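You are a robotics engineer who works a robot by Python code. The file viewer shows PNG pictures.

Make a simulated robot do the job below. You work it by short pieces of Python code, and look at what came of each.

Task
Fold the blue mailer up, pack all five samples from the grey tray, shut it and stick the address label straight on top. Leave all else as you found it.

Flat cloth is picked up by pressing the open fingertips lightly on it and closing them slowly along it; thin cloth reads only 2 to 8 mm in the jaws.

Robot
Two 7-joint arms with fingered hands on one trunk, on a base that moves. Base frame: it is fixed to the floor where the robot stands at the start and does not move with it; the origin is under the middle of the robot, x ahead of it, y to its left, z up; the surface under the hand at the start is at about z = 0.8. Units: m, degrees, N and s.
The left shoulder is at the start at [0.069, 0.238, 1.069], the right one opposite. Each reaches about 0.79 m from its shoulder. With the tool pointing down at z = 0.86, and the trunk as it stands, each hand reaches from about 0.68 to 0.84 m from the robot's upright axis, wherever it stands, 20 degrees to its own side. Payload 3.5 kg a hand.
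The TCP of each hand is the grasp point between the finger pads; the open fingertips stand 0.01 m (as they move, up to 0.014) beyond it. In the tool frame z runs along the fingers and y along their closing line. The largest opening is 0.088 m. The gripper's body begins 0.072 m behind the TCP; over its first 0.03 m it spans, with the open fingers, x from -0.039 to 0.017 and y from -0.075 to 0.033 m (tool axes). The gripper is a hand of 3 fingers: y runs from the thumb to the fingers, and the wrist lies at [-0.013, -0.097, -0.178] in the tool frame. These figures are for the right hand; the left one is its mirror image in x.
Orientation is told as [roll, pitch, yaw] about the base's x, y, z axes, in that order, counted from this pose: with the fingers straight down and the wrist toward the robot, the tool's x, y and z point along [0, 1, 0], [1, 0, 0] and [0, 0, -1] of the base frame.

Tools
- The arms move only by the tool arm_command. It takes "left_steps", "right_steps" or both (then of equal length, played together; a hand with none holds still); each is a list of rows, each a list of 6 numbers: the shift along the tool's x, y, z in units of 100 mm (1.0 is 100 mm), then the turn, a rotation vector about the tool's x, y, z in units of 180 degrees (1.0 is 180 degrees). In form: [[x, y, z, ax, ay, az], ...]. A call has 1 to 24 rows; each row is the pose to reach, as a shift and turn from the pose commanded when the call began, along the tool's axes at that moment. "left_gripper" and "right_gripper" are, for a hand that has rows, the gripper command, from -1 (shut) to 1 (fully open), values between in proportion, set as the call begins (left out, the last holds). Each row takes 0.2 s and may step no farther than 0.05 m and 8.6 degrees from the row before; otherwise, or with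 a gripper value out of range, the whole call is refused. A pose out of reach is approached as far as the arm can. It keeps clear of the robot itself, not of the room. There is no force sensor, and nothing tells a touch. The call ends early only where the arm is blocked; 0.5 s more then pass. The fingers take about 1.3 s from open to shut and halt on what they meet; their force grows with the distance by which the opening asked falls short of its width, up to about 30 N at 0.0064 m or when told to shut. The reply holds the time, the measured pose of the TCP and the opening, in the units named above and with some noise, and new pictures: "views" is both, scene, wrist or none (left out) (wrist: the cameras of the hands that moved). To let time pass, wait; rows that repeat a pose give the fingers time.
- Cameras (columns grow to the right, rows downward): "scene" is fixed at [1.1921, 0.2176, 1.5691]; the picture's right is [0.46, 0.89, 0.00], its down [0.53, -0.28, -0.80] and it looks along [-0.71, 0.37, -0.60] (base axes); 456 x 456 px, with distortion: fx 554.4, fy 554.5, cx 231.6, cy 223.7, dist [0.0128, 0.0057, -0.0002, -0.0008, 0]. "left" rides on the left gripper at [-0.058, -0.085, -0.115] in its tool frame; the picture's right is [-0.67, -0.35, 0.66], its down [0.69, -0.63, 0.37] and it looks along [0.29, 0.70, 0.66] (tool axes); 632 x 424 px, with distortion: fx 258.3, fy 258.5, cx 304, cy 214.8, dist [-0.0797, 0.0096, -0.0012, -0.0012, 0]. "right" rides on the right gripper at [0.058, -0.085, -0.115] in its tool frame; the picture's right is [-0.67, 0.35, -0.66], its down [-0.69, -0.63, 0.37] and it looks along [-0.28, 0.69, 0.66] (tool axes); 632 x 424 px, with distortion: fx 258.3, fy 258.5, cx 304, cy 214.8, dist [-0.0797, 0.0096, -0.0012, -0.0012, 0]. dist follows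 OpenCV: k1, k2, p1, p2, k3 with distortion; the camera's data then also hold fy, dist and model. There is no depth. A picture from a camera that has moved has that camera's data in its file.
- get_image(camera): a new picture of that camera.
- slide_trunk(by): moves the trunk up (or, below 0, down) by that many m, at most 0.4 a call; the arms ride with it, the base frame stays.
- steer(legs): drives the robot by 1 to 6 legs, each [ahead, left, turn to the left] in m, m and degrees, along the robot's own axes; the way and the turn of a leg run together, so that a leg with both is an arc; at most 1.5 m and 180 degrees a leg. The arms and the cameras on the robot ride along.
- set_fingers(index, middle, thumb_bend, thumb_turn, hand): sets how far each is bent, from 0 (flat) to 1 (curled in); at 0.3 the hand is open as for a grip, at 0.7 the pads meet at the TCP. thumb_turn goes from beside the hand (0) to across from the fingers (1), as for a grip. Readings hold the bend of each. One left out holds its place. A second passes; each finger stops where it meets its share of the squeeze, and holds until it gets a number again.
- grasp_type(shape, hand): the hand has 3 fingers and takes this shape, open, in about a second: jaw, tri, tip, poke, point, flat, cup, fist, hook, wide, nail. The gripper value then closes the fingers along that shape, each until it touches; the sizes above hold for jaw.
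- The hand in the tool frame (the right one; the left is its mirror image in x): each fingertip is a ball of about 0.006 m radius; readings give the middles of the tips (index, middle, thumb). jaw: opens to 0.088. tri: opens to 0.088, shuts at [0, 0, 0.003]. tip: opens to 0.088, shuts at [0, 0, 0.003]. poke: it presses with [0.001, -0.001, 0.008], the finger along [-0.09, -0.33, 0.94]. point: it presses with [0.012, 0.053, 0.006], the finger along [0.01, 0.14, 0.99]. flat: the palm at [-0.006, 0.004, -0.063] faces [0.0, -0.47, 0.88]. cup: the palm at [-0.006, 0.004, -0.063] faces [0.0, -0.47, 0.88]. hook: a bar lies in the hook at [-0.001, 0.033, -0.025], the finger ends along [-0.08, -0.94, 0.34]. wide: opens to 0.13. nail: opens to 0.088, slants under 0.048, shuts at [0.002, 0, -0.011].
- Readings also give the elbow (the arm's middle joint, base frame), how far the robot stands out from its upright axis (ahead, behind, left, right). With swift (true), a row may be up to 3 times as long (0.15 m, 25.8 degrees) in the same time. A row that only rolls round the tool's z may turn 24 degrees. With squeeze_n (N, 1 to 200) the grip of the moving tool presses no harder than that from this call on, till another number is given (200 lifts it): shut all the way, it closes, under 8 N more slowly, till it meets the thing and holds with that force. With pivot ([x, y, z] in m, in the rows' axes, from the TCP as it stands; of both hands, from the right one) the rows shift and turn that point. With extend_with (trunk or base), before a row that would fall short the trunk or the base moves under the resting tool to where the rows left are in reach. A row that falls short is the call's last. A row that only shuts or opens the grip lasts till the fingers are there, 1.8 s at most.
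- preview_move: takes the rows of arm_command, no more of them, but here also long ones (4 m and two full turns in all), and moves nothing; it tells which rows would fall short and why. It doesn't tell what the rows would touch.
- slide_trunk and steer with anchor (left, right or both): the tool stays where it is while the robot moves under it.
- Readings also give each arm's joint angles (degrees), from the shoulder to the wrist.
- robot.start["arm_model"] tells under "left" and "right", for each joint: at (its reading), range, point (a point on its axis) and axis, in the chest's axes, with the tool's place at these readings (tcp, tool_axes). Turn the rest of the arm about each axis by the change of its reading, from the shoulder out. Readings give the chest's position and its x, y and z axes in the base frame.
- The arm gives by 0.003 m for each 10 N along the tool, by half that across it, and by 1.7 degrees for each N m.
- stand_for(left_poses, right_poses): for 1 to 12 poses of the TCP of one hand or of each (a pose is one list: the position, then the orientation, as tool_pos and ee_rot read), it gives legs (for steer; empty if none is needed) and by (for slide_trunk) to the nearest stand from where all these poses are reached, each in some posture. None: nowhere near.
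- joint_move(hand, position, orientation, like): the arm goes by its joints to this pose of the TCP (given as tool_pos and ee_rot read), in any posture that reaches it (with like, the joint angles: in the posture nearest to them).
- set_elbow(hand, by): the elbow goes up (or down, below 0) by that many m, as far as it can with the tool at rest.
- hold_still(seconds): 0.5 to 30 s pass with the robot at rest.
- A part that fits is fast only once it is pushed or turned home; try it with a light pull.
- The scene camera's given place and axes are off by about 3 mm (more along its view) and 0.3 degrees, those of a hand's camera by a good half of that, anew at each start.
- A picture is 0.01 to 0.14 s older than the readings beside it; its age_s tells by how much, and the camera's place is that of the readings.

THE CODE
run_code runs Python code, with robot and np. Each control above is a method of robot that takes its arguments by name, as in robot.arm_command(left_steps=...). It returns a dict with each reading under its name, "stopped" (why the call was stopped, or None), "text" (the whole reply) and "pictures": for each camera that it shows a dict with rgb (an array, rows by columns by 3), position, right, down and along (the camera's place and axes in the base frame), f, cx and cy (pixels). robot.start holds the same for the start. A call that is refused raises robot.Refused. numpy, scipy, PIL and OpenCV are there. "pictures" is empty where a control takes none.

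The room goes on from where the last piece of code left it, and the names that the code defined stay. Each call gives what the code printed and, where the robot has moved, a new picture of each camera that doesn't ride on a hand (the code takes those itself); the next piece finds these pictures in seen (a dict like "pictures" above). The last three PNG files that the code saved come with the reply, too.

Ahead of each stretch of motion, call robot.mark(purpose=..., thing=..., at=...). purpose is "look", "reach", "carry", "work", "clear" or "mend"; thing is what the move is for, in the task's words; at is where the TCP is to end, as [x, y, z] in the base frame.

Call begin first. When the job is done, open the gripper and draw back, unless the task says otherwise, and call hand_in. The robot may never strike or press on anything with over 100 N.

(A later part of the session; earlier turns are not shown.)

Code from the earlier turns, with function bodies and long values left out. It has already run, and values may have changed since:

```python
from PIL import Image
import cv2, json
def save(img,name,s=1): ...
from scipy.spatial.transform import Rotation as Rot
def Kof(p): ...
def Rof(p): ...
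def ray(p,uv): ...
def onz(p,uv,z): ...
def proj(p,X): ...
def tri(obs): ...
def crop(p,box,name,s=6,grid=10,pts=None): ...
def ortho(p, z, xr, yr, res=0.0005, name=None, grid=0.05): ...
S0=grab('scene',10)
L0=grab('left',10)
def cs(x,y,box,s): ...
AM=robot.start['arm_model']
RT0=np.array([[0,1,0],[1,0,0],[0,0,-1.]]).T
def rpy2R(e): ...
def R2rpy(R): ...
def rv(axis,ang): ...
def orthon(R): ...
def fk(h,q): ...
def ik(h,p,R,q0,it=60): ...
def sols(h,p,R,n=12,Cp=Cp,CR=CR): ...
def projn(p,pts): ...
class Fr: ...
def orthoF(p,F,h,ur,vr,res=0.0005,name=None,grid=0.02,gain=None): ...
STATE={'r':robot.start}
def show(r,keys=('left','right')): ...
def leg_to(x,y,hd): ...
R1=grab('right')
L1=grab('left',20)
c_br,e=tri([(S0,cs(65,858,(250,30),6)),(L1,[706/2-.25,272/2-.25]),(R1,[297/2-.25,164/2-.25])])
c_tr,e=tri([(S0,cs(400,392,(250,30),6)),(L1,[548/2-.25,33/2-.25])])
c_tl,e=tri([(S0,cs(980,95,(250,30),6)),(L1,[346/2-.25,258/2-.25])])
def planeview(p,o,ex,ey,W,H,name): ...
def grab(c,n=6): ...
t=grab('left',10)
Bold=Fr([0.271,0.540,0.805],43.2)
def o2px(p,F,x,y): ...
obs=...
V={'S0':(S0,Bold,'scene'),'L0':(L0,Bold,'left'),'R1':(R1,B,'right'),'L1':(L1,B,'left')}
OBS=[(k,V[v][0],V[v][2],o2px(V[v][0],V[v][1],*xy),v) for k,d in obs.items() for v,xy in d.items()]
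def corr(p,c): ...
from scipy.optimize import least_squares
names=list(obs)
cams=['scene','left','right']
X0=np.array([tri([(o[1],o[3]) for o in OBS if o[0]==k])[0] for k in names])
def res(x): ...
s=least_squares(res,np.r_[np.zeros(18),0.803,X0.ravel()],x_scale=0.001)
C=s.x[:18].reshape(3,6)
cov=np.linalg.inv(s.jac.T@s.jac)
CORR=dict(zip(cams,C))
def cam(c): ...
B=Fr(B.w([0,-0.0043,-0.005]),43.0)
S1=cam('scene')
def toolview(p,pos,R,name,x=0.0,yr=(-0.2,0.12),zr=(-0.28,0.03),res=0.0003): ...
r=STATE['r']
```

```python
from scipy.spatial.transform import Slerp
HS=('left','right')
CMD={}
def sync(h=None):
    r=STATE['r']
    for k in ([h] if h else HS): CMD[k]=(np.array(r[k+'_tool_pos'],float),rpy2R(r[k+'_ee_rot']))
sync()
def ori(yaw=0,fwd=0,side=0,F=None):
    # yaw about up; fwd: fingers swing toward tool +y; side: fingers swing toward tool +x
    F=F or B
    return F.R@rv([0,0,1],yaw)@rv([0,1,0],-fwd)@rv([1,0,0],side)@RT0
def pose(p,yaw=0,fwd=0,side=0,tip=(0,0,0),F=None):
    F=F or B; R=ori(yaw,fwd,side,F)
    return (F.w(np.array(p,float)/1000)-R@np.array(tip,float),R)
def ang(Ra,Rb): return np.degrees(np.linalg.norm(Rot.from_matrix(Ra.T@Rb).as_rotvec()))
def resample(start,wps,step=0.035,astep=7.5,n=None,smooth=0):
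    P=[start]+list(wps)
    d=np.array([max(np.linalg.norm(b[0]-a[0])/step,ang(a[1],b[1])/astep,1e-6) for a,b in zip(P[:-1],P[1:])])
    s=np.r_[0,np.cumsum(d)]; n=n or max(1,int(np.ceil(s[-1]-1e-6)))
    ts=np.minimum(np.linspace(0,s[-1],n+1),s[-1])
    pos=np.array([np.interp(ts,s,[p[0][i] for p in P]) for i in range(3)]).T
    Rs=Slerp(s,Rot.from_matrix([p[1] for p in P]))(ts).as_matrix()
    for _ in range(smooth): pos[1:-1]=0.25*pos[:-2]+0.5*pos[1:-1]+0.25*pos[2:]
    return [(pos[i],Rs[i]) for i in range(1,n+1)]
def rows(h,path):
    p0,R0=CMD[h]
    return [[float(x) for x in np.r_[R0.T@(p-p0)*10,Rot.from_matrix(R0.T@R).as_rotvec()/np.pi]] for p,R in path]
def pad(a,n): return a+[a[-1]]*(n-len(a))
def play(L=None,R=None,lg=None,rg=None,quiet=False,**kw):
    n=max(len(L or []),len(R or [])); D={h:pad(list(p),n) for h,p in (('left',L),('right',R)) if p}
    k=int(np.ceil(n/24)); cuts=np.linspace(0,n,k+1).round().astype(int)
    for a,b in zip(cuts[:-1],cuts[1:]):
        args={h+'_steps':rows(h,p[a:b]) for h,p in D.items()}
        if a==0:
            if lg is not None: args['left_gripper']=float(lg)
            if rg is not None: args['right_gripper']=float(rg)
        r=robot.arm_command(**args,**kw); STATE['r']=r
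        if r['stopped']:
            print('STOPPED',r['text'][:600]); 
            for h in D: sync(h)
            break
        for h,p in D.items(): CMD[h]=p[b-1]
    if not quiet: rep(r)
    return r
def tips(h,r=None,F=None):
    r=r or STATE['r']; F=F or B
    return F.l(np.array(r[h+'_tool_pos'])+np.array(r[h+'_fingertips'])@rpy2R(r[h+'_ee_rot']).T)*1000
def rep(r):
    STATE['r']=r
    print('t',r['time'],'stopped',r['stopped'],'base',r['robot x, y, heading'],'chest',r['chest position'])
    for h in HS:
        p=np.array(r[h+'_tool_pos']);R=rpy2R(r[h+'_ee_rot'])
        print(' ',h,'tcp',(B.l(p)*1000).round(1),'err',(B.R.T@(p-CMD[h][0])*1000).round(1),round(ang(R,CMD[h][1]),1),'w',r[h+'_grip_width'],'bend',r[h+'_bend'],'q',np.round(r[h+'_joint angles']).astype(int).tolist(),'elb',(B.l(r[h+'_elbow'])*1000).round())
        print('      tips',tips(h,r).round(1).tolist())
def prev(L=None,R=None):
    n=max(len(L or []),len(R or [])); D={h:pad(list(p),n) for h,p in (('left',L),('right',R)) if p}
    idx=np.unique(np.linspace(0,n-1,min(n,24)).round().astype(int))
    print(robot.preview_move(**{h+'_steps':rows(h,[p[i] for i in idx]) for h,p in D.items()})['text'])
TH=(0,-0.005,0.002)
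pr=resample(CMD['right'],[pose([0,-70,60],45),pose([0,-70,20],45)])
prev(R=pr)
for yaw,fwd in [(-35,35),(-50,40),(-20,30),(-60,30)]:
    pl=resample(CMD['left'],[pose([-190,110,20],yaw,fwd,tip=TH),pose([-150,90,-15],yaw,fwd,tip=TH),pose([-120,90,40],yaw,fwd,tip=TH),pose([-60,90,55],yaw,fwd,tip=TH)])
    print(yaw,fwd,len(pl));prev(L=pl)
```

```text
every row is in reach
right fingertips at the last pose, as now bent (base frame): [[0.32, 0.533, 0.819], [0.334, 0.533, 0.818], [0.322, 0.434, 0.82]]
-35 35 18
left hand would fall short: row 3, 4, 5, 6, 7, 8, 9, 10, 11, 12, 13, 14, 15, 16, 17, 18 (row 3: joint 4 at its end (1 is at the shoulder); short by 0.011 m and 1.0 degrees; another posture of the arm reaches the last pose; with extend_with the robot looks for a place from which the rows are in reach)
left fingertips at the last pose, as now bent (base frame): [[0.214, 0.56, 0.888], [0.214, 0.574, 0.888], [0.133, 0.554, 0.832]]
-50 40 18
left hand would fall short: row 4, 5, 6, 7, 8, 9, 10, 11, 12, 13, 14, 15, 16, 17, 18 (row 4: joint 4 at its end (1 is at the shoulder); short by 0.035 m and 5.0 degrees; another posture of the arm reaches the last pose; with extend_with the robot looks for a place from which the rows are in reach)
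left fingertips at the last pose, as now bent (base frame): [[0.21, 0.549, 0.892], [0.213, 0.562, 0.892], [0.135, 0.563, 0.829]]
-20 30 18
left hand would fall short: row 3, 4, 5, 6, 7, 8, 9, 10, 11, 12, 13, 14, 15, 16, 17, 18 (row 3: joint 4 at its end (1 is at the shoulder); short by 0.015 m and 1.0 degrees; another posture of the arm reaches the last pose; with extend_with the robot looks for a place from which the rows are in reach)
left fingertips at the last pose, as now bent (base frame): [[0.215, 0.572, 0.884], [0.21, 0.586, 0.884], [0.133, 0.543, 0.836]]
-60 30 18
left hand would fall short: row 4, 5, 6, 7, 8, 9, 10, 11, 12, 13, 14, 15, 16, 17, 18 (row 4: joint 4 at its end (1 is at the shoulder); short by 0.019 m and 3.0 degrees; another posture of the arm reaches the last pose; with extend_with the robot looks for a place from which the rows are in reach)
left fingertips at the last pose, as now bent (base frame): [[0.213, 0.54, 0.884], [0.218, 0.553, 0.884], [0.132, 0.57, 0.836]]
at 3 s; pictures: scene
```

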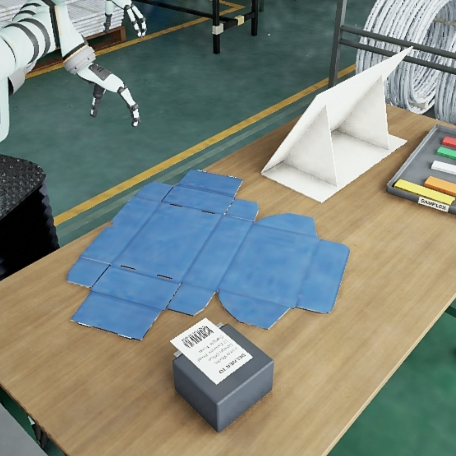

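```python
def chest():
    r=STATE['r']; return np.array(r['chest position']),orthon(np.array(r['chest axes']).T)
def margin(h,q):
    rg=np.array(AM[h]['range']); return np.min(np.minimum(q-rg[:,0],rg[:,1]-q))
def allsols(h,ps,n=30,ch=None):
    cp,cr=ch or chest()
    S=sols(h,ps[0],ps[1],n,cp,cr)
    return [(q,B.l(cp+cr@fk(h,q)[2][3])*1000) for q in S]
pR=fk('right',[80,50,-60,110,80,-100,100]);pL=fk('left',[80,50,-60,110,80,-100,100]);print(pR[0],pL[0],pR[2][3],pL[2][3])
keys={'under':pose([-150,90,-15],-50,35,tip=TH),'wallup':pose([-60,90,55],-50,35,tip=TH),'ear':pose([-30,110,55],-90,20,tip=TH),
'bear':pose([120,200,5],-90,20,tip=TH),'side':pose([0,285,5],-90,20,tip=TH),'sideup':pose([0,125,150],-90,20,tip=TH),'pinch':pose([0,122,40],-90,0)}
for k,ps in keys.items():
    S=allsols('left',ps);print(k,len(S))
    for q,e in sorted(S,key=lambda s:s[1][2]): print('   ',q.round().astype(int).tolist(),e.round(),round(margin('left',q)))
```

```text
[ 0.54395475 -0.0937552  -0.07926308] [ 0.54378737  0.09080608 -0.07909008] [ 0.32172851 -0.38254348  0.02794197] [0.32133246 0.37910296 0.02902299]
under 7
    [12, 25, -14, 127, 65, -55, -9] [-492.  363.  -20.] 17
    [17, 39, -23, 127, 57, -42, 2] [-466.  419.   15.] 17
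    [38, 64, -54, 128, 7, -24, 63] [-385.  487.  127.] 16
    [52, 69, -70, 129, -17, -27, 94] [-352.  489.  171.] 15
    [53, 69, -71, 129, -18, -27, 95] [-351.  489.  173.] 15
    [56, 70, -75, 129, 144, 28, -94] [-345.  488.  182.] 15
    [63, 71, -83, 129, -27, -31, 111] [-331.  484.  201.] 15
wallup 7
    [39, -21, 27, 116, 72, -112, -17] [-389.  129.    5.] 2
    [33, 28, -11, 116, 72, -62, 1] [-381.  364.   12.] 28
    [40, 48, -28, 116, 66, -41, 13] [-358.  436.   79.] 28
    [48, 59, -42, 117, 55, -29, 26] [-339.  463.  134.] 27
    [61, 67, -60, 117, 31, -19, 54] [-319.  473.  192.] 27
    [65, 68, -65, 118, 21, -18, 65] [-314.  473.  207.] 26
    [97, 70, -106, 118, 130, 25, -52] [-279.  447.  306.] 26
ear 8
    [57, 30, -11, 79, -124, 105, 90] [-273.  342.   91.] 40
    [58, 34, -17, 79, 125, -99, -27] [-271.  357.  103.] 39
    [60, 38, -22, 79, 127, -94, -29] [-270.  369.  114.] 37
    [66, 48, -40, 80, -87, 78, 96] [-264.  402.  162.] 64
    [76, 55, -60, 80, -67, 66, 93] [-257.  415.  212.] 64
    [95, 59, -93, 81, -33, 54, 78] [-244.  406.  287.] 54
    [109, 57, -116, 80, -160, -53, -90] [-235.  382.  333.] 4
    [112, 55, -121, 80, -154, -54, -94] [-233.  373.  343.] 10
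bear 0
side 13
    [65, 23, 35, 48, 162, 158, 18] [-250.  320.  113.] 2
    [65, 23, 37, 48, 158, 160, 16] [-249.  317.  113.] 4
    [65, 23, 37, 48, 159, 160, 16] [-249.  318.  113.] 4
    [62, 46, -21, 48, -108, 113, 55] [-273.  405.  148.] 46
    [62, 47, -24, 48, 147, -111, -53] [-273.  407.  151.] 17
    [64, 50, -33, 48, -95, 107, 56] [-273.  415.  163.] 46
    [65, 52, -36, 48, 155, -105, -58] [-273.  417.  168.] 9
    [68, 54, -46, 48, -81, 101, 56] [-272.  422.  181.] 46
    [70, 56, -53, 48, -74, 98, 55] [-270.  425.  192.] 46
    [73, 58, -62, 48, -65, 95, 54] [-268.  427.  204.] 46
    [93, 58, -113, 48, -150, -89, -88] [-246.  409.  266.] 14
    [95, 58, -117, 48, -19, 89, 38] [-244.  406.  270.] 30
    [101, 54, -137, 48, -3, 92, 30] [-232.  386.  286.] 10
sideup 12
    [70, 31, -7, 71, 130, -117, -14] [-233.  331.  151.] 34
    [73, 41, -23, 71, -107, 102, 93] [-237.  366.  180.] 57
    [74, 43, -25, 71, -103, 100, 94] [-237.  371.  185.] 61
    [74, 44, -28, 71, 139, -98, -26] [-238.  375.  191.] 25
    [75, 45, -29, 71, -98, 96, 95] [-238.  378.  194.] 66
    [83, 54, -51, 71, -75, 83, 94] [-241.  400.  243.] 69
    [84, 54, -52, 71, -74, 82, 94] [-241.  400.  245.] 69
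    [85, 55, -54, 71, -72, 81, 93] [-242.  401.  250.] 69
    [87, 56, -58, 72, -68, 79, 92] [-242.  403.  259.] 70
    [122, -4, 125, 72, 54, 159, -11] [-223.  113.  325.] 5
    [130, 4, 143, 71, 56, 134, 3] [-225.  134.  371.] 4
    [130, 49, -143, 71, -129, -72, -90] [-240.  328.  413.] 4
pinch 11
    [67, 6, 17, 70, 100, -151, -7] [-248.  220.   97.] 13
    [65, 20, -5, 70, 108, -128, -14] [-244.  285.  108.] 36
    [68, 31, -21, 70, -139, 112, 88] [-240.  326.  133.] 25
    [68, 31, -22, 70, 115, -112, -20] [-240.  327.  134.] 49
    [70, 35, -29, 70, -129, 105, 92] [-238.  341.  149.] 35
    [74, 41, -41, 70, 124, -95, -27] [-235.  359.  176.] 40
    [87, 50, -70, 71, 139, -75, -39] [-227.  375.  243.] 25
    [89, 50, -73, 71, -80, 73, 99] [-226.  375.  251.] 69
    [97, 52, -88, 71, -65, 66, 96] [-223.  370.  283.] 59
    [101, 51, -95, 71, -57, 63, 94] [-222.  364.  298.] 52
    [117, 46, -127, 71, -20, 55, 76] [-216.  322.  357.] 20
at 3 s; pictures: none, as the robot has not moved
```

```python
def jmove(h,ps,like=None):
    kw={} if like is None else {'like':[float(x) for x in like]}
    r=robot.joint_move(hand=h,position=[float(x) for x in ps[0]],orientation=[float(x) for x in R2rpy(ps[1])],**kw)
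    STATE['r']=r
    if r['stopped']: sync(h); print(r['text'][:500])
    else: CMD[h]=ps
    rep(r); return r
def fingers(h,**kw):
    r=robot.set_fingers(hand=h,**kw); STATE['r']=r; print(h,r[h+'_bend'],r[h+'_fingertips'],r['stopped']); return r
def mark(purpose,thing,ps): robot.mark(purpose=purpose,thing=thing,at=[round(float(x),4) for x in ps[0]])
ps=pose([-215,140,65],-55,35,tip=TH)
q,ok=ik('left',chest()[1].T@(ps[0]-chest()[0]),chest()[1].T@ps[1],[52,69,-70,129,-17,-27,94]);print(q.round(),ok)
for q_,e in sorted(allsols('left',ps,40),key=lambda s:s[1][2]): print('   ',q_.round().astype(int).tolist(),e.round(),round(margin('left',q_)))
for yaw in (-70,-80):
  print(yaw)
  for q_,e in sorted(allsols('left',pose([-150,90,-15],yaw,25,15,tip=TH),40),key=lambda s:s[1][2]): print('   ',q_.round().astype(int).tolist(),e.round(),round(margin('left',q_)))
print(ori(-90,0,20,Fr([0,0,0],0)).round(2))
```

```text
[  11.   39.    0.  129. -113.   62.  129.] False
-70
    [16, -8, 5, 126, 76, -105, -28] [-482.  202.  -40.] 15
    [23, 40, -24, 127, 67, -56, -10] [-432.  420.   25.] 17
    [25, 45, -28, 127, -142, 51, 146] [-422.  436.   42.] 17
    [53, 68, -64, 128, 28, -25, 36] [-345.  485.  171.] 16
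    [56, 69, -68, 128, 22, -24, 42] [-340.  484.  181.] 16
    [90, 69, -109, 128, 138, 29, -88] [-283.  454.  276.] 16
    [99, 66, -121, 128, -34, -35, 120] [-267.  435.  302.] 16
-80
    [20, 19, -7, 122, -142, 85, 103] [-449.  333.  -25.] 22
    [23, 34, -17, 122, -130, 67, 117] [-431.  397.    9.] 22
    [47, 65, -54, 123, -118, 23, 152] [-356.  483.  152.] 20
    [47, 65, -55, 123, -118, 23, 153] [-356.  483.  153.] 19
    [66, 71, -78, 124, -144, 9, -167] [-323.  482.  213.] 5
    [70, 72, -83, 124, -162, 7, -148] [-317.  479.  224.] 2
    [72, 72, -86, 124, 8, -7, 51] [-313.  477.  231.] 20
    [80, 72, -96, 124, -33, -9, 95] [-301.  470.  252.] 20
    [86, 71, -102, 124, -49, -12, 114] [-293.  464.  267.] 20
    [91, 70, -109, 123, 115, 15, -62] [-285.  456.  281.] 21
    [92, 70, -111, 123, -58, -16, 127] [-283.  453.  285.] 21
[[ 0.94  0.    0.34]
 [ 0.   -1.    0.  ]
 [ 0.34  0.   -0.94]]
at 3 s; pictures: none, as the robot has not moved
```

```python
def ikw(h,ps,q0):
    cp,cr=chest(); return ik(h,cr.T@(ps[0]-cp),cr.T@ps[1],q0)
def fkw(h,q):
    cp,cr=chest(); p,R,pts,_=fk(h,q); return cp+cr@p,cr@R,cp+pts@cr.T
ps=pose([-160,220,80],-75,25,15,tip=TH)
S=allsols('left',ps,40)
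for q_,e in sorted(S,key=lambda s:s[1][2]): print('   ',q_.round().astype(int).tolist(),e.round(),round(margin('left',q_)))
q0=np.array(STATE['r']['left_joint angles'])
for like in ([55,70,-65,120,-60,25,110],[55,70,-65,120,110,-25,-50]):
    q,ok=ikw('left',ps,like);print(q.round(),ok)
    for t in np.linspace(0,1,9):
        p,R,pts=fkw('left',q0+(q-q0)*t);print((B.l(p)*1000).round(),(B.R.T@R[:,2]).round(2),(B.l(pts[3])*1000).round())
```

```text
[24, 23, 22, 128, 117, -115, -8] [-429.  360.   -9.] 16
    [24, 24, 22, 129, 116, -114, -9] [-431.  364.   -8.] 15
    [14, 67, 1, 128, 114, -54, -32] [-468.  518.  138.] 16
    [15, 75, -3, 128, -87, 45, 120] [-466.  531.  173.] 16
    [48, 101, -52, 130, 160, -17, -87] [-438.  534.  310.] 4
    [52, 101, -57, 130, -25, 17, 81] [-437.  533.  314.] 14
    [75, 103, -83, 131, -10, 16, 67] [-431.  528.  331.] 13
    [101, 102, -111, 130, 5, 16, 51] [-424.  523.  347.] 14
    [129, 1, 143, 129, 42, 162, -69] [-226.  124.  360.] 2
    [122, 100, -135, 130, 21, 17, 34] [-415.  515.  365.] 12
    [127, 99, -141, 129, 25, 18, 29] [-412.  512.  371.] 6
    [130, 3, 145, 129, 48, 154, -63] [-226.  132.  371.] 2
    [-27, 141, 7, 125, 60, 41, -3] [-380.  442.  436.] 6
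[ 38.  99. -40. 129. -38.  19.  93.] True
[-307.  414.  297.] [ 0. -0. -1.] [-616.  530.  311.]
[-235.  422.  279.] [ 0.18 -0.07 -0.98] [-588.  539.  291.]
[-169.  419.  268.] [ 0.37 -0.09 -0.92] [-559.  544.  277.]
[-114.  399.  264.] [ 0.54 -0.1  -0.83] [-531.  546.  270.]
[-77. 361. 260.] [ 0.67 -0.15 -0.73] [-505.  546.  267.]
[-63. 308. 245.] [ 0.71 -0.24 -0.66] [-482.  544.  270.]
[-74. 254. 211.] [ 0.67 -0.34 -0.66] [-463.  542.  277.]
[-109.  218.  155.] [ 0.54 -0.39 -0.74] [-450.  539.  287.]
[-159.  216.   84.] [ 0.36 -0.33 -0.88] [-442.  536.  298.]
[ 35.  98. -36. 129. 148. -20. -74.] True
[-307.  414.  297.] [ 0. -0. -1.] [-616.  530.  311.]
[-282.  375.  260.] [-0.04 -0.1  -0.99] [-590.  539.  292.]
[-262.  333.  231.] [-0.05 -0.18 -0.98] [-562.  544.  278.]
[-244.  293.  208.] [-0.03 -0.26 -0.97] [-534.  546.  270.]
[-228.  257.  186.] [-0.   -0.33 -0.94] [-509.  546.  266.]
[-212.  229.  164.] [ 0.05 -0.38 -0.92] [-486.  545.  268.]
[-195.  211.  140.] [ 0.13 -0.41 -0.9 ] [-467.  543.  274.]
[-177.  206.  113.] [ 0.24 -0.4  -0.89] [-453.  540.  282.]
[-159.  216.   84.] [ 0.36 -0.33 -0.88] [-444.  537.  293.]
at 3 s; pictures: none, as the robot has not moved
```

```python
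ps=pose([-165,140,70],-70,25,15,tip=TH)
for like in ([50,72,-58,128,60,-25,10],[40,65,-45,128,70,-35,0]):
    q,ok=ikw('left',ps,like);print(q.round(),ok)
    for t in np.linspace(0,1,9):
        p,R,pts=fkw('left',q0+(q-q0)*t);print((B.l(p)*1000).round(),(B.R.T@R[:,2]).round(2),(B.l(pts[3])*1000).round(),(B.l(pts[6])*1000).round())
```

```text
[ 48.  84. -47. 138.  58. -24.  18.] True
[-307.  414.  297.] [ 0. -0. -1.] [-616.  530.  311.] [-371.  426.  431.]
[-267.  404.  258.] [ 0.04 -0.07 -1.  ] [-594.  538.  282.] [-335.  430.  388.]
[-227.  383.  222.] [ 0.09 -0.12 -0.99] [-567.  544.  258.] [-300.  420.  346.]
[-192.  350.  189.] [ 0.14 -0.15 -0.98] [-537.  546.  240.] [-268.  399.  308.]
[-164.  310.  160.] [ 0.19 -0.17 -0.97] [-506.  545.  227.] [-241.  368.  273.]
[-146.  263.  135.] [ 0.24 -0.19 -0.95] [-474.  542.  221.] [-223.  332.  242.]
[-140.  216.  113.] [ 0.3  -0.21 -0.93] [-444.  536.  220.] [-215.  295.  215.]
[-146.  172.   93.] [ 0.35 -0.25 -0.9 ] [-416.  530.  226.] [-215.  262.  190.]
[-164.  136.   74.] [ 0.38 -0.3  -0.88] [-392.  523.  237.] [-224.  236.  167.]
[ 37.  77. -33. 138.  69. -32.   8.] True
[-307.  414.  297.] [ 0. -0. -1.] [-616.  530.  311.] [-371.  426.  431.]
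[-274.  408.  260.] [ 0.03 -0.06 -1.  ] [-600.  537.  283.] [-341.  433.  390.]
[-240.  392.  223.] [ 0.07 -0.11 -0.99] [-579.  542.  257.] [-310.  428.  349.]
[-208.  365.  189.] [ 0.12 -0.14 -0.98] [-554.  544.  234.] [-281.  412.  310.]
[-180.  328.  158.] [ 0.16 -0.16 -0.97] [-525.  544.  216.] [-254.  386.  274.]
[-160.  284.  132.] [ 0.22 -0.18 -0.96] [-495.  541.  202.] [-234.  351.  242.]
[-150.  234.  110.] [ 0.28 -0.21 -0.94] [-464.  536.  195.] [-222.  312.  214.]
[-151.  183.   91.] [ 0.33 -0.24 -0.91] [-433.  529.  192.] [-219.  272.  189.]
[-164.  136.   74.] [ 0.38 -0.3  -0.88] [-403.  520.  196.] [-224.  236.  167.]
at 3 s; pictures: none, as the robot has not moved
```

```python
ps=pose([-170,120,45],-60,30,12,tip=TH)
q,ok=ikw('left',ps,[35,68,-35,135,60,-35,10]);print(q.round(),ok)
assert ok and margin('left',q)>3
mark('reach','blue mailer front wall',ps)
r=jmove('left',ps,q)
r=fingers('left',index=0.0,middle=0.0,thumb_bend=0.75,thumb_turn=1.0)
L2=cam('left');S2=cam('scene');R2=cam('right')
save(L2['rgb'],'l.png',2);save(R2['rgb'],'r.png',2);crop(S2,(20,40,260,280),'a.png',5)
```

```text
[ 26.  63. -28. 140.  49. -41.  23.] True
t 7.0 stopped None base [-0.1674, 0.1305, 43.4] chest [-0.1331, 0.1625, 1.0659]
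  left tcp [-168.6  117.1   49.6] err [0.1 0.2 0.4] 0.2 w 0.0877 bend [0.3, 0.3, 0.3, 0.97] q [26, 63, -28, 141, 48, -41, 24] elb [-426.  498.  116.]
      tips [[-150.9, 76.5, 72.1], [-138.6, 84.1, 74.5], [-189.8, 154.4, 23.6]]
  right tcp [-136.4   57.2  247.8] err [ 0.1 -0.1  0. ] 0.1 w 0.0879 bend [0.3, 0.3, 0.3, 0.97] q [130, 38, -77, 106, 118, -110, 132] elb [-231. -246.  432.]
      tips [[-87.4, 63.5, 245.1], [-86.7, 48.6, 244.9], [-186.3, 57.3, 246.8]]
left [0.11, 0.0, 0.77, 0.99] [[-0.0095, 0.0677, -0.0099], [0.0104, 0.0888, -0.0159], [-0.0011, 0.0007, -0.0003]] None
at 8 s; pictures: scene, l.png, r.png, a.png
```

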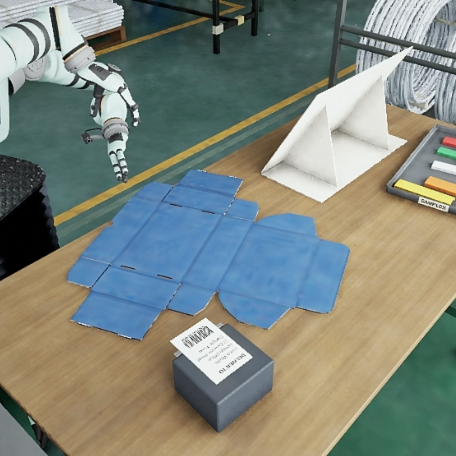

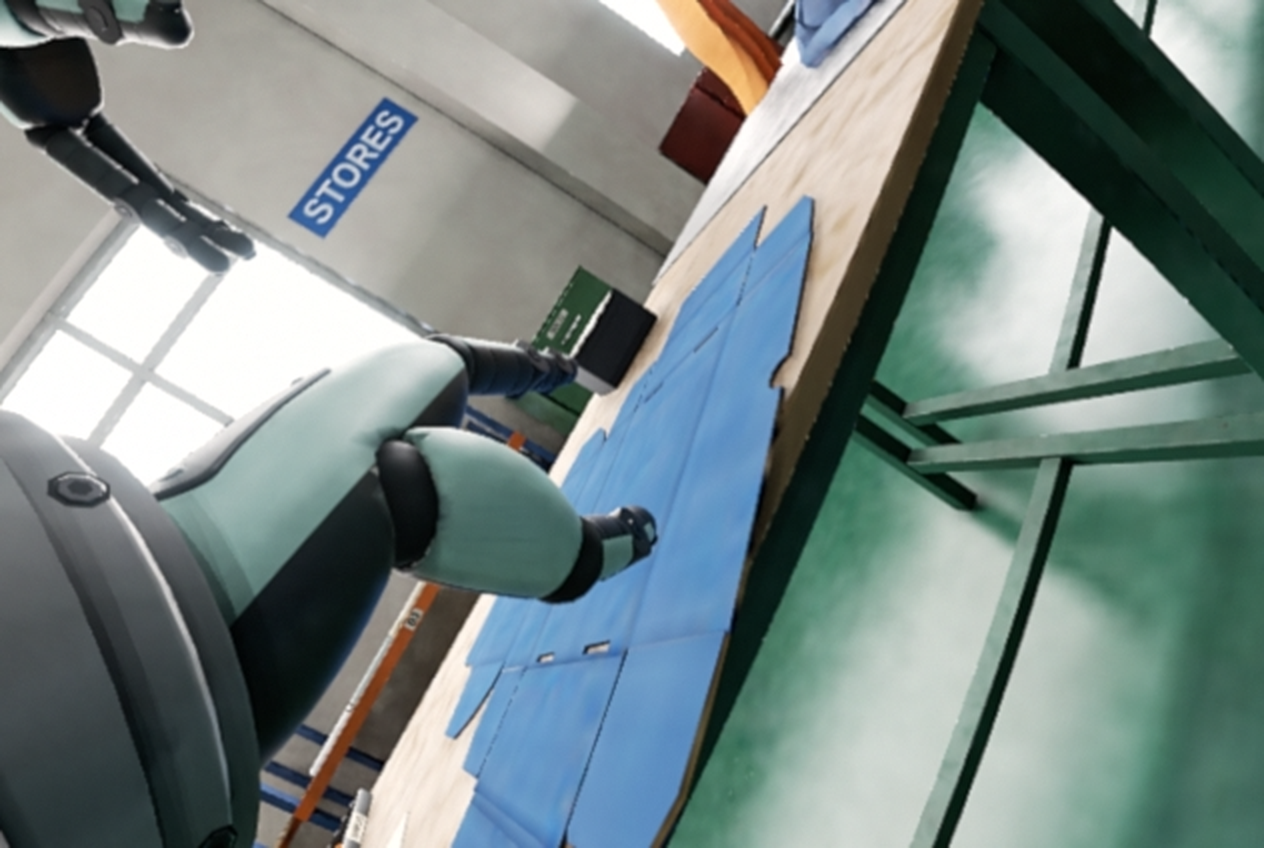

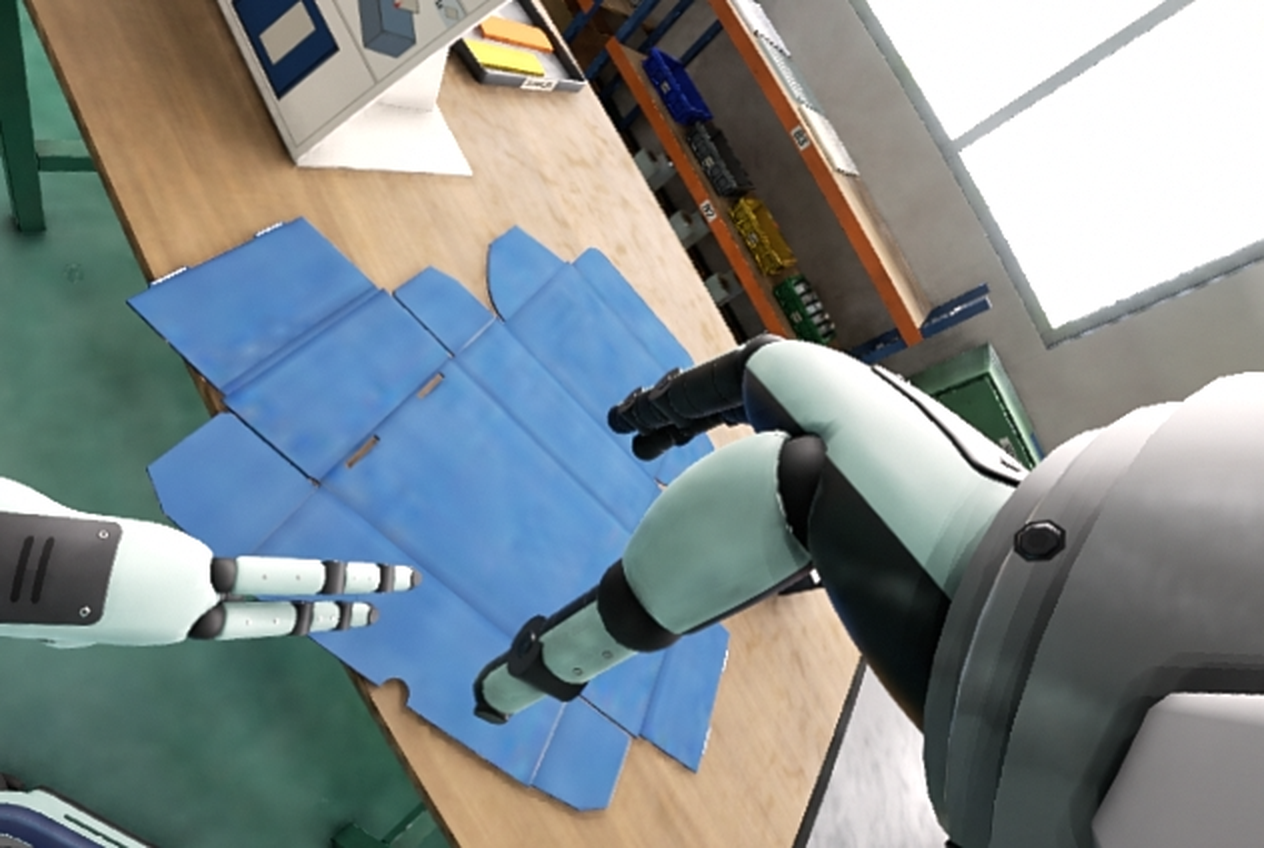

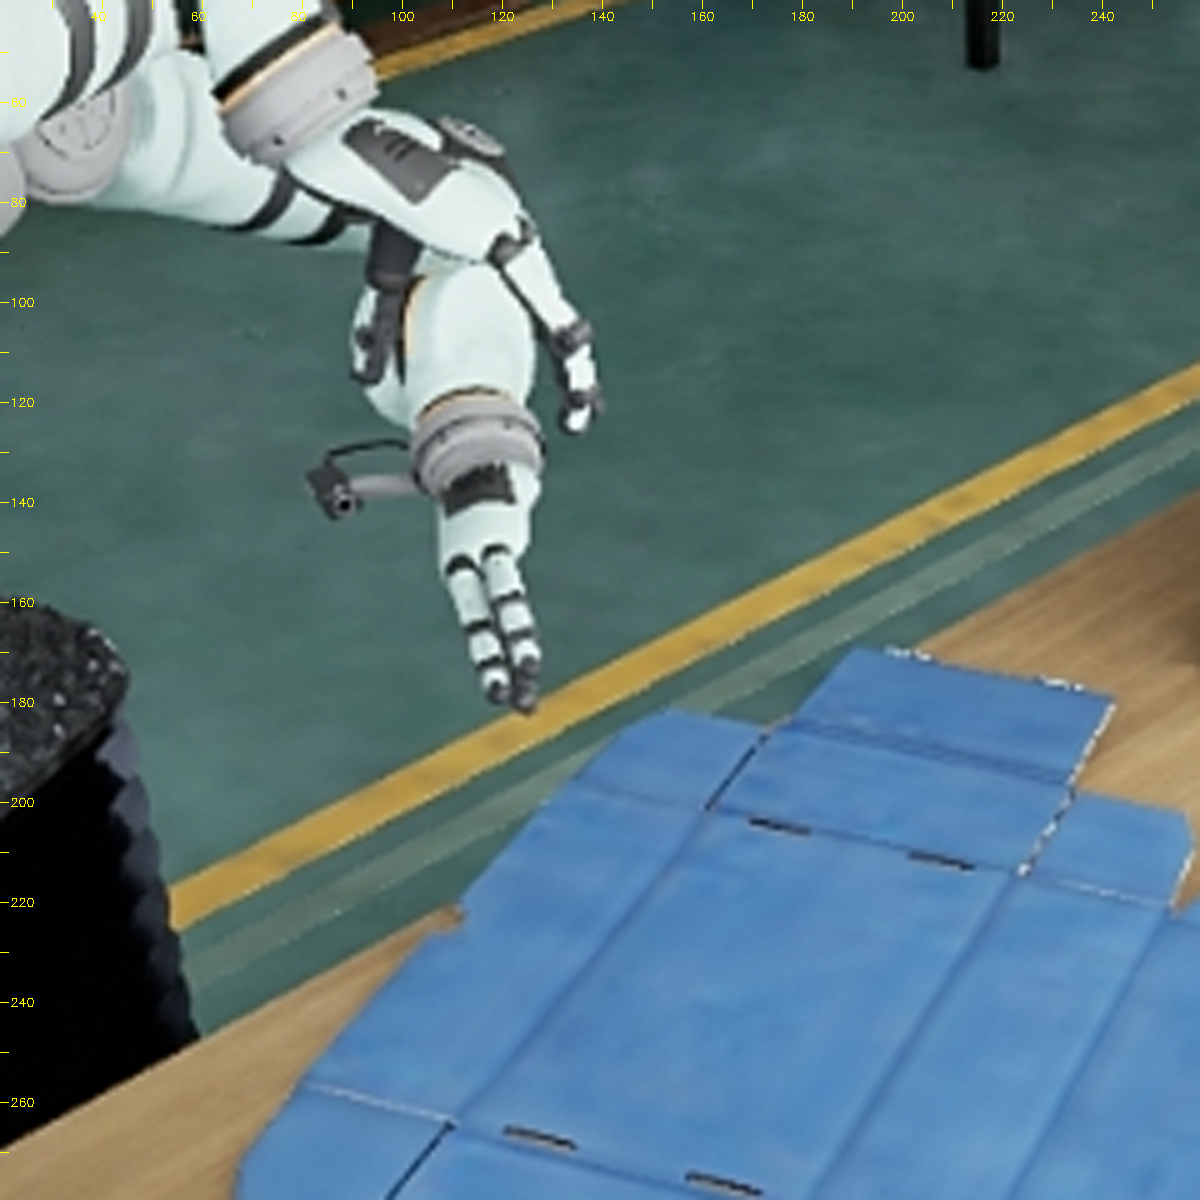

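```python
r=STATE['r']
toolview(L2,r['left_tool_pos'],rpy2R(r['left_ee_rot']),'a.png',x=0.0,yr=(-0.08,0.12),zr=(-0.12,0.04),res=0.00016)
crop(L2,(280,220,400,330),'b.png',9)
orthoF(L2,B,0.0027,(-0.2,0.2),(-0.25,0.3),0.0005,'c.png')
```

```text
at 8 s; pictures: a.png, b.png, c.png
```

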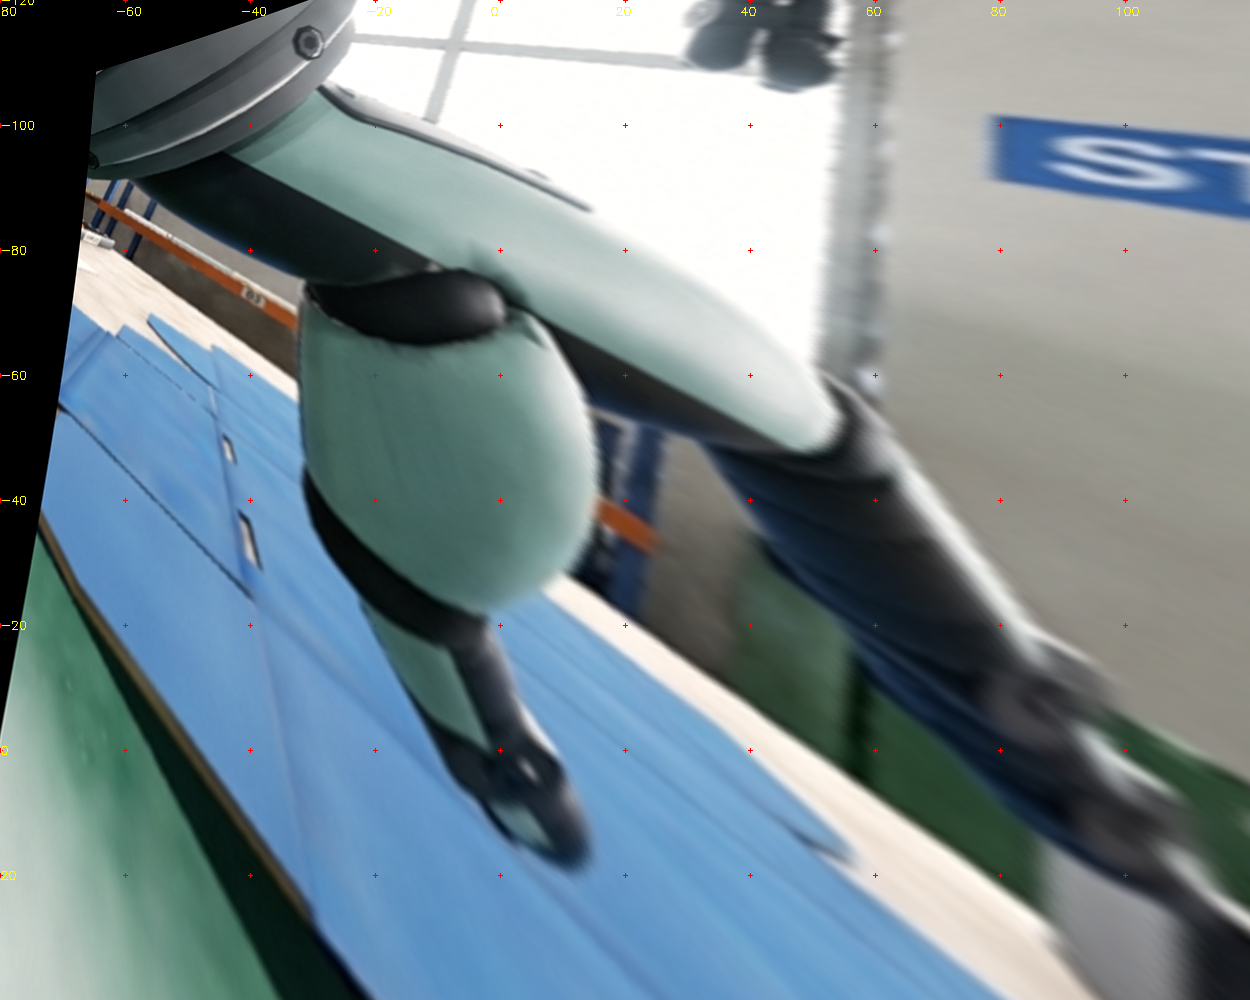

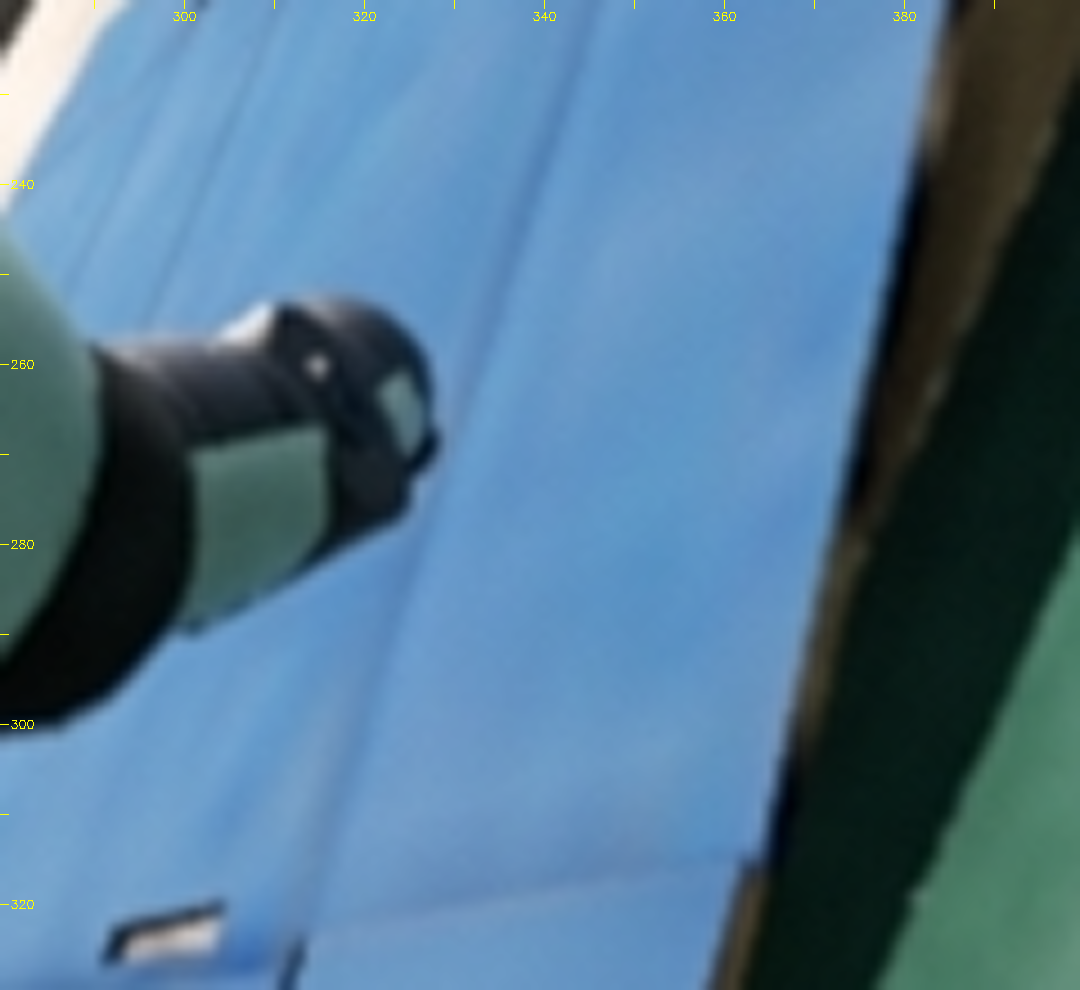

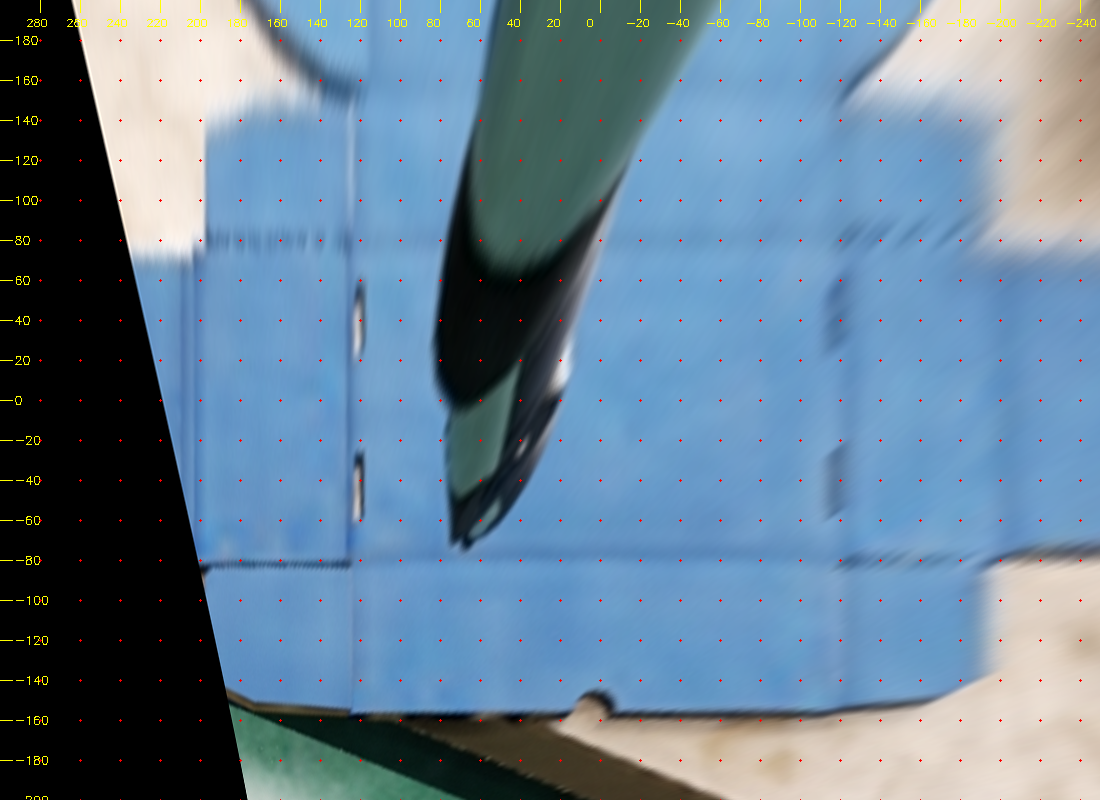

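```python
TH=np.array([-0.001,0.0007,-0.0003])
oL=dict(yaw=-60,fwd=30,side=12,tip=TH)
pr=resample(CMD['right'],[pose([-20,-55,130],35),pose([0,-70,35],48)],step=0.04,smooth=2)
pr+=resample(pr[-1],[pose([0,-70,18],48)],step=0.012)
pr+=resample(pr[-1],[pose([0,-70,9.5],48)],step=0.004)
pl=resample(CMD['left'],[pose([-174,112,5],**oL),pose([-168,108,-16],**oL),pose([-148,100,-19],**oL)],step=0.012,smooth=1)
pl=[CMD['left']]*max(0,len(pr)-len(pl))+pl
print(len(pr),len(pl));prev(L=pl,R=pr)
```

```text
13 13
every row is in reach
left fingertips at the last pose, as now bent (base frame): [[0.149, 0.482, 0.821], [0.165, 0.495, 0.84], [0.099, 0.508, 0.781]]
right fingertips at the last pose, as now bent (base frame): [[0.318, 0.533, 0.808], [0.332, 0.534, 0.807], [0.325, 0.434, 0.809]]
at 8 s; pictures: scene
```

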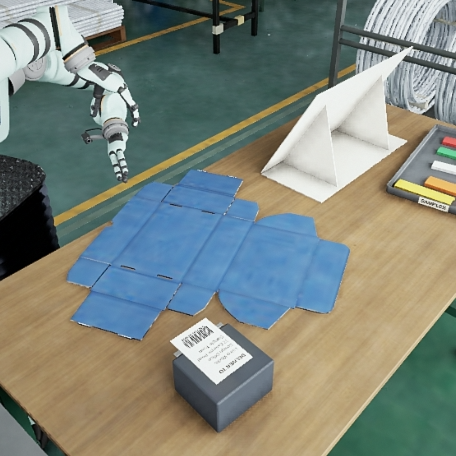

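```python
mark('reach','blue mailer base and front wall',pl[-1])
r=play(L=pl,R=pr,rg=-1)
def look(box=(20,100,380,400),s=3.5,cams_=('left','right')):
    global Sx,Lx,Rx
    Sx=cam('scene');Lx=cam('left');Rx=cam('right')
    if 'left' in cams_: save(Lx['rgb'],'l.png',1.8)
    if 'right' in cams_: save(Rx['rgb'],'r.png',1.8)
    x0,y0,x1,y1=box
    save(Sx['rgb'][y0:y1,x0:x1],'s.png',s)
look()
```

```text
t 11.3 stopped None base [-0.1674, 0.1305, 43.4] chest [-0.1319, 0.1616, 1.0659]
  left tcp [-148.5  100.   -20.2] err [-1.1 -1.1 -0.8] 0.2 w 0.0682 bend [0.0, 0.0, 0.84, 0.83] q [25, 55, -36, 129, 41, -34, 16] elb [-425.  469.   76.]
      tips [[-129.8, 40.0, 36.9], [-108.5, 44.6, 39.6], [-151.9, 97.1, -20.7]]
  right tcp [  1.6 -71.7  13.3] err [ 1.6 -1.7  3.8] 0.2 w 0.0001 bend [0.67, 0.7, 0.68, 1.0] q [76, 49, -60, 92, 87, -63, 28] elb [-238. -375.  198.]
      tips [[1.1, -64.0, 9.1], [11.1, -74.7, 9.2], [-4.4, -78.1, 11.0]]
at 11 s; pictures: scene, l.png, r.png, s.png
```

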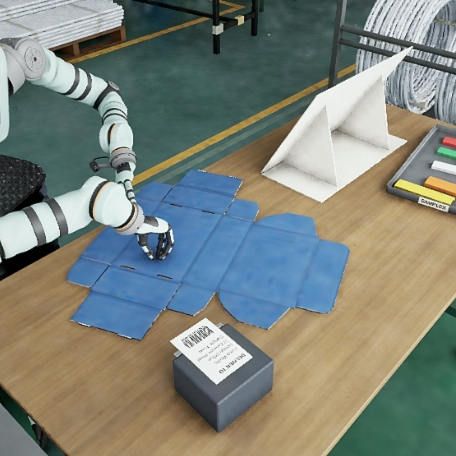

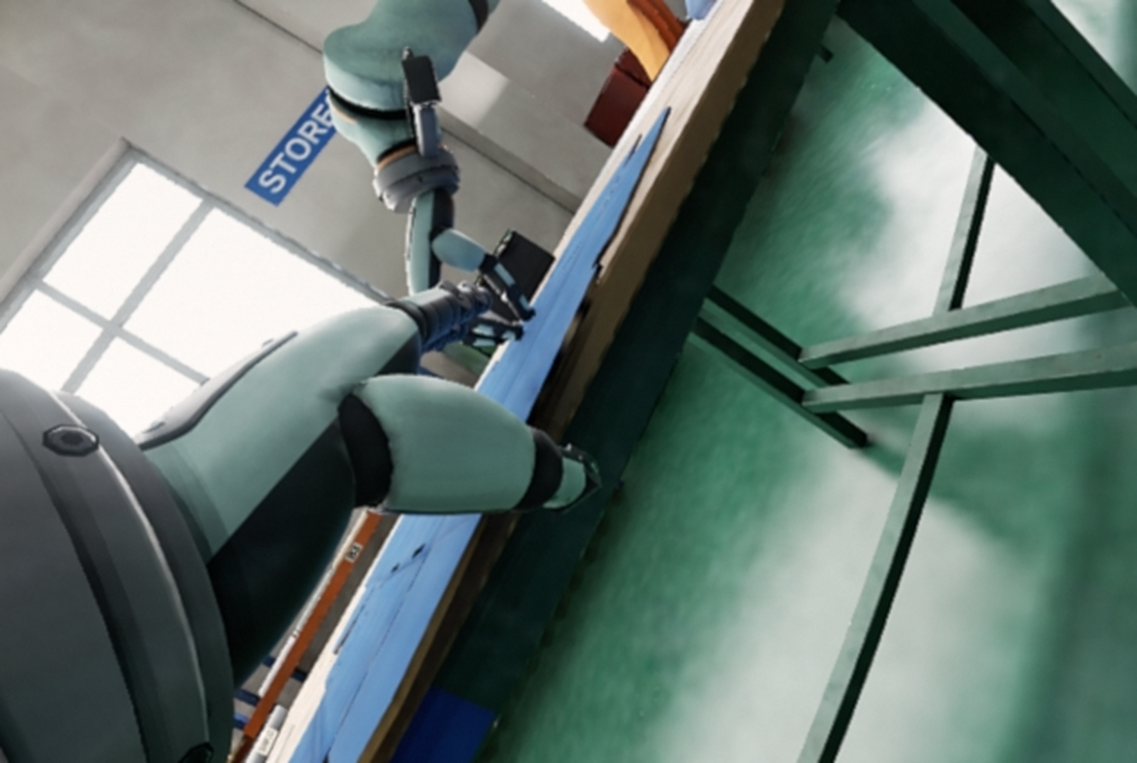

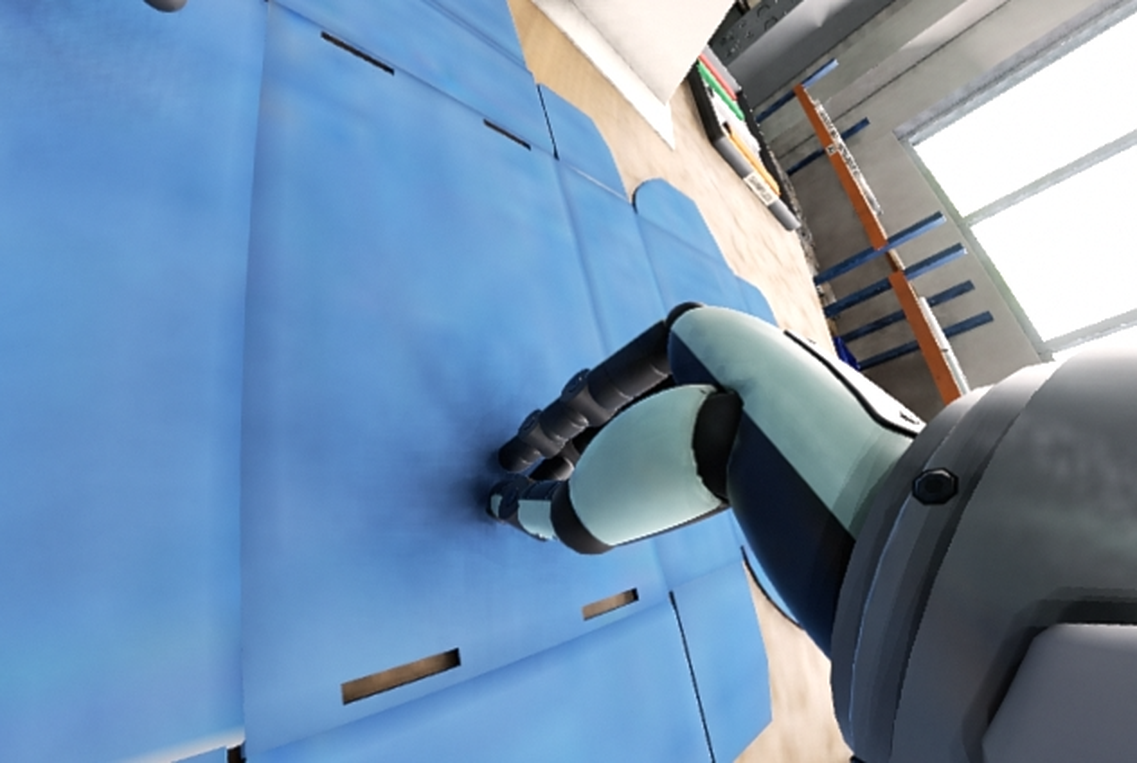

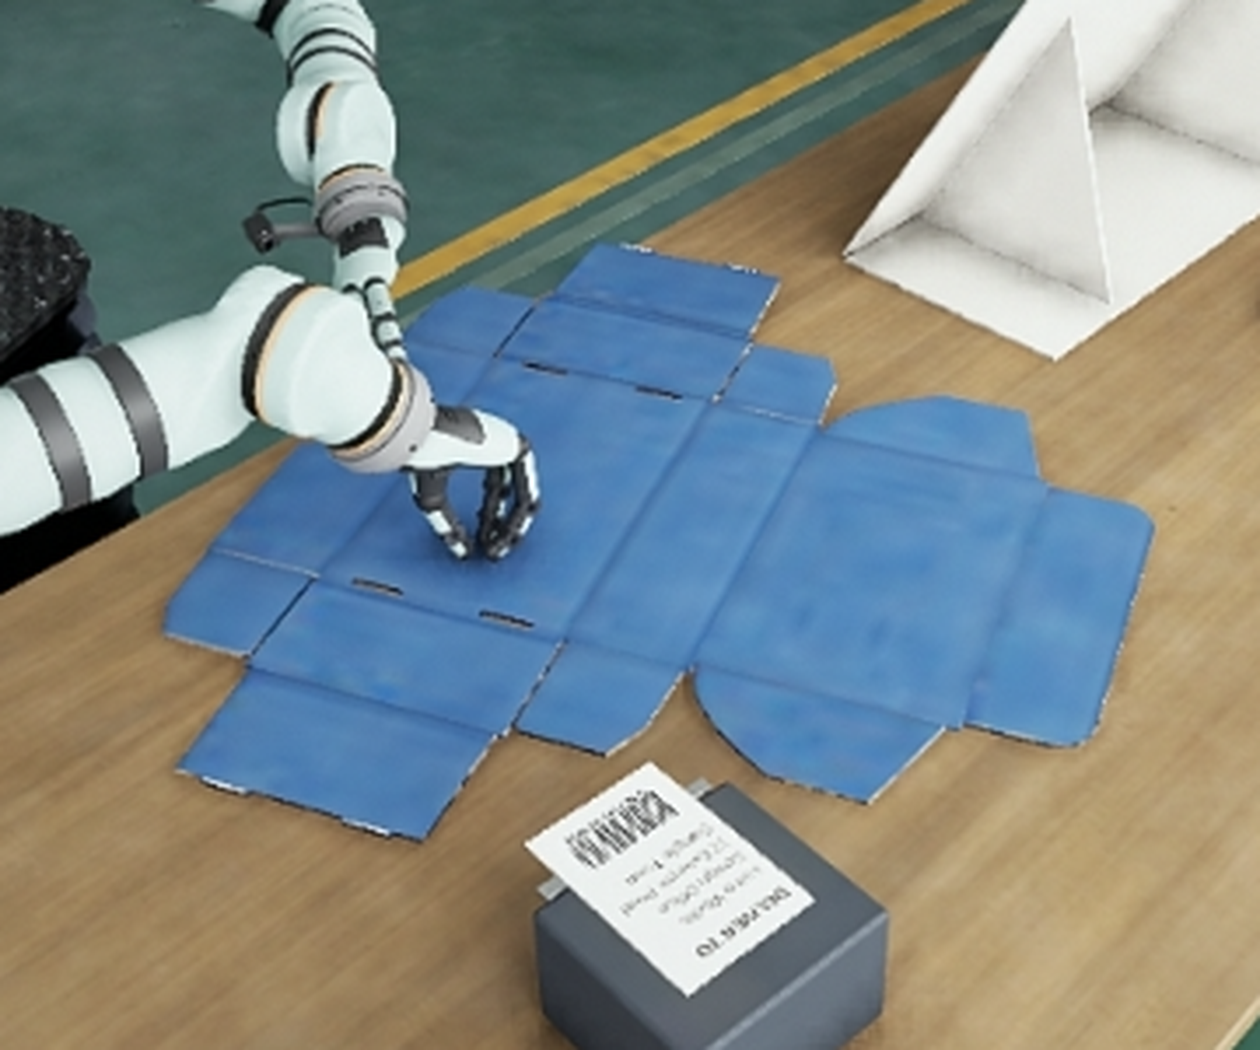

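```python
def fw(th,r=60,v=100,off=7.5):
    t=np.radians(th); return [-79-r*np.cos(t)-off*np.sin(t),v,1.5+r*np.sin(t)-off*np.cos(t)]
pl=resample(CMD['left'],[pose([-147,100,-5],**oL)]+[pose(fw(a,r),**oL) for a,r in ((15,63),(30,60),(45,58))],step=0.011)
mark('work','blue mailer front wall',pl[-1])
r=play(L=pl);look()
```

```text
t 13.0 stopped None base [-0.1674, 0.1305, 43.4] chest [-0.132, 0.1617, 1.0658]
  left tcp [-125.5  101.7   37.1] err [-0.8  0.7  0.3] 0.2 w 0.0912 bend [0.01, 0.0, 0.1, 1.0] q [34, 59, -34, 131, 50, -40, 21] elb [-390.  475.  104.]
      tips [[-107.7, 43.1, 93.0], [-85.5, 46.4, 96.9], [-137.8, 116.2, 23.1]]
  right tcp [  2.2 -70.7  13.9] err [ 2.2 -0.7  4.4] 0.1 w 0.0001 bend [0.72, 0.72, 0.71, 1.0] q [76, 49, -60, 92, 87, -63, 28] elb [-238. -375.  198.]
      tips [[-2.9, -67.7, 11.9], [8.8, -76.4, 11.9], [4.0, -70.7, 13.8]]
at 13 s; pictures: scene, l.png, r.png, s.png
```

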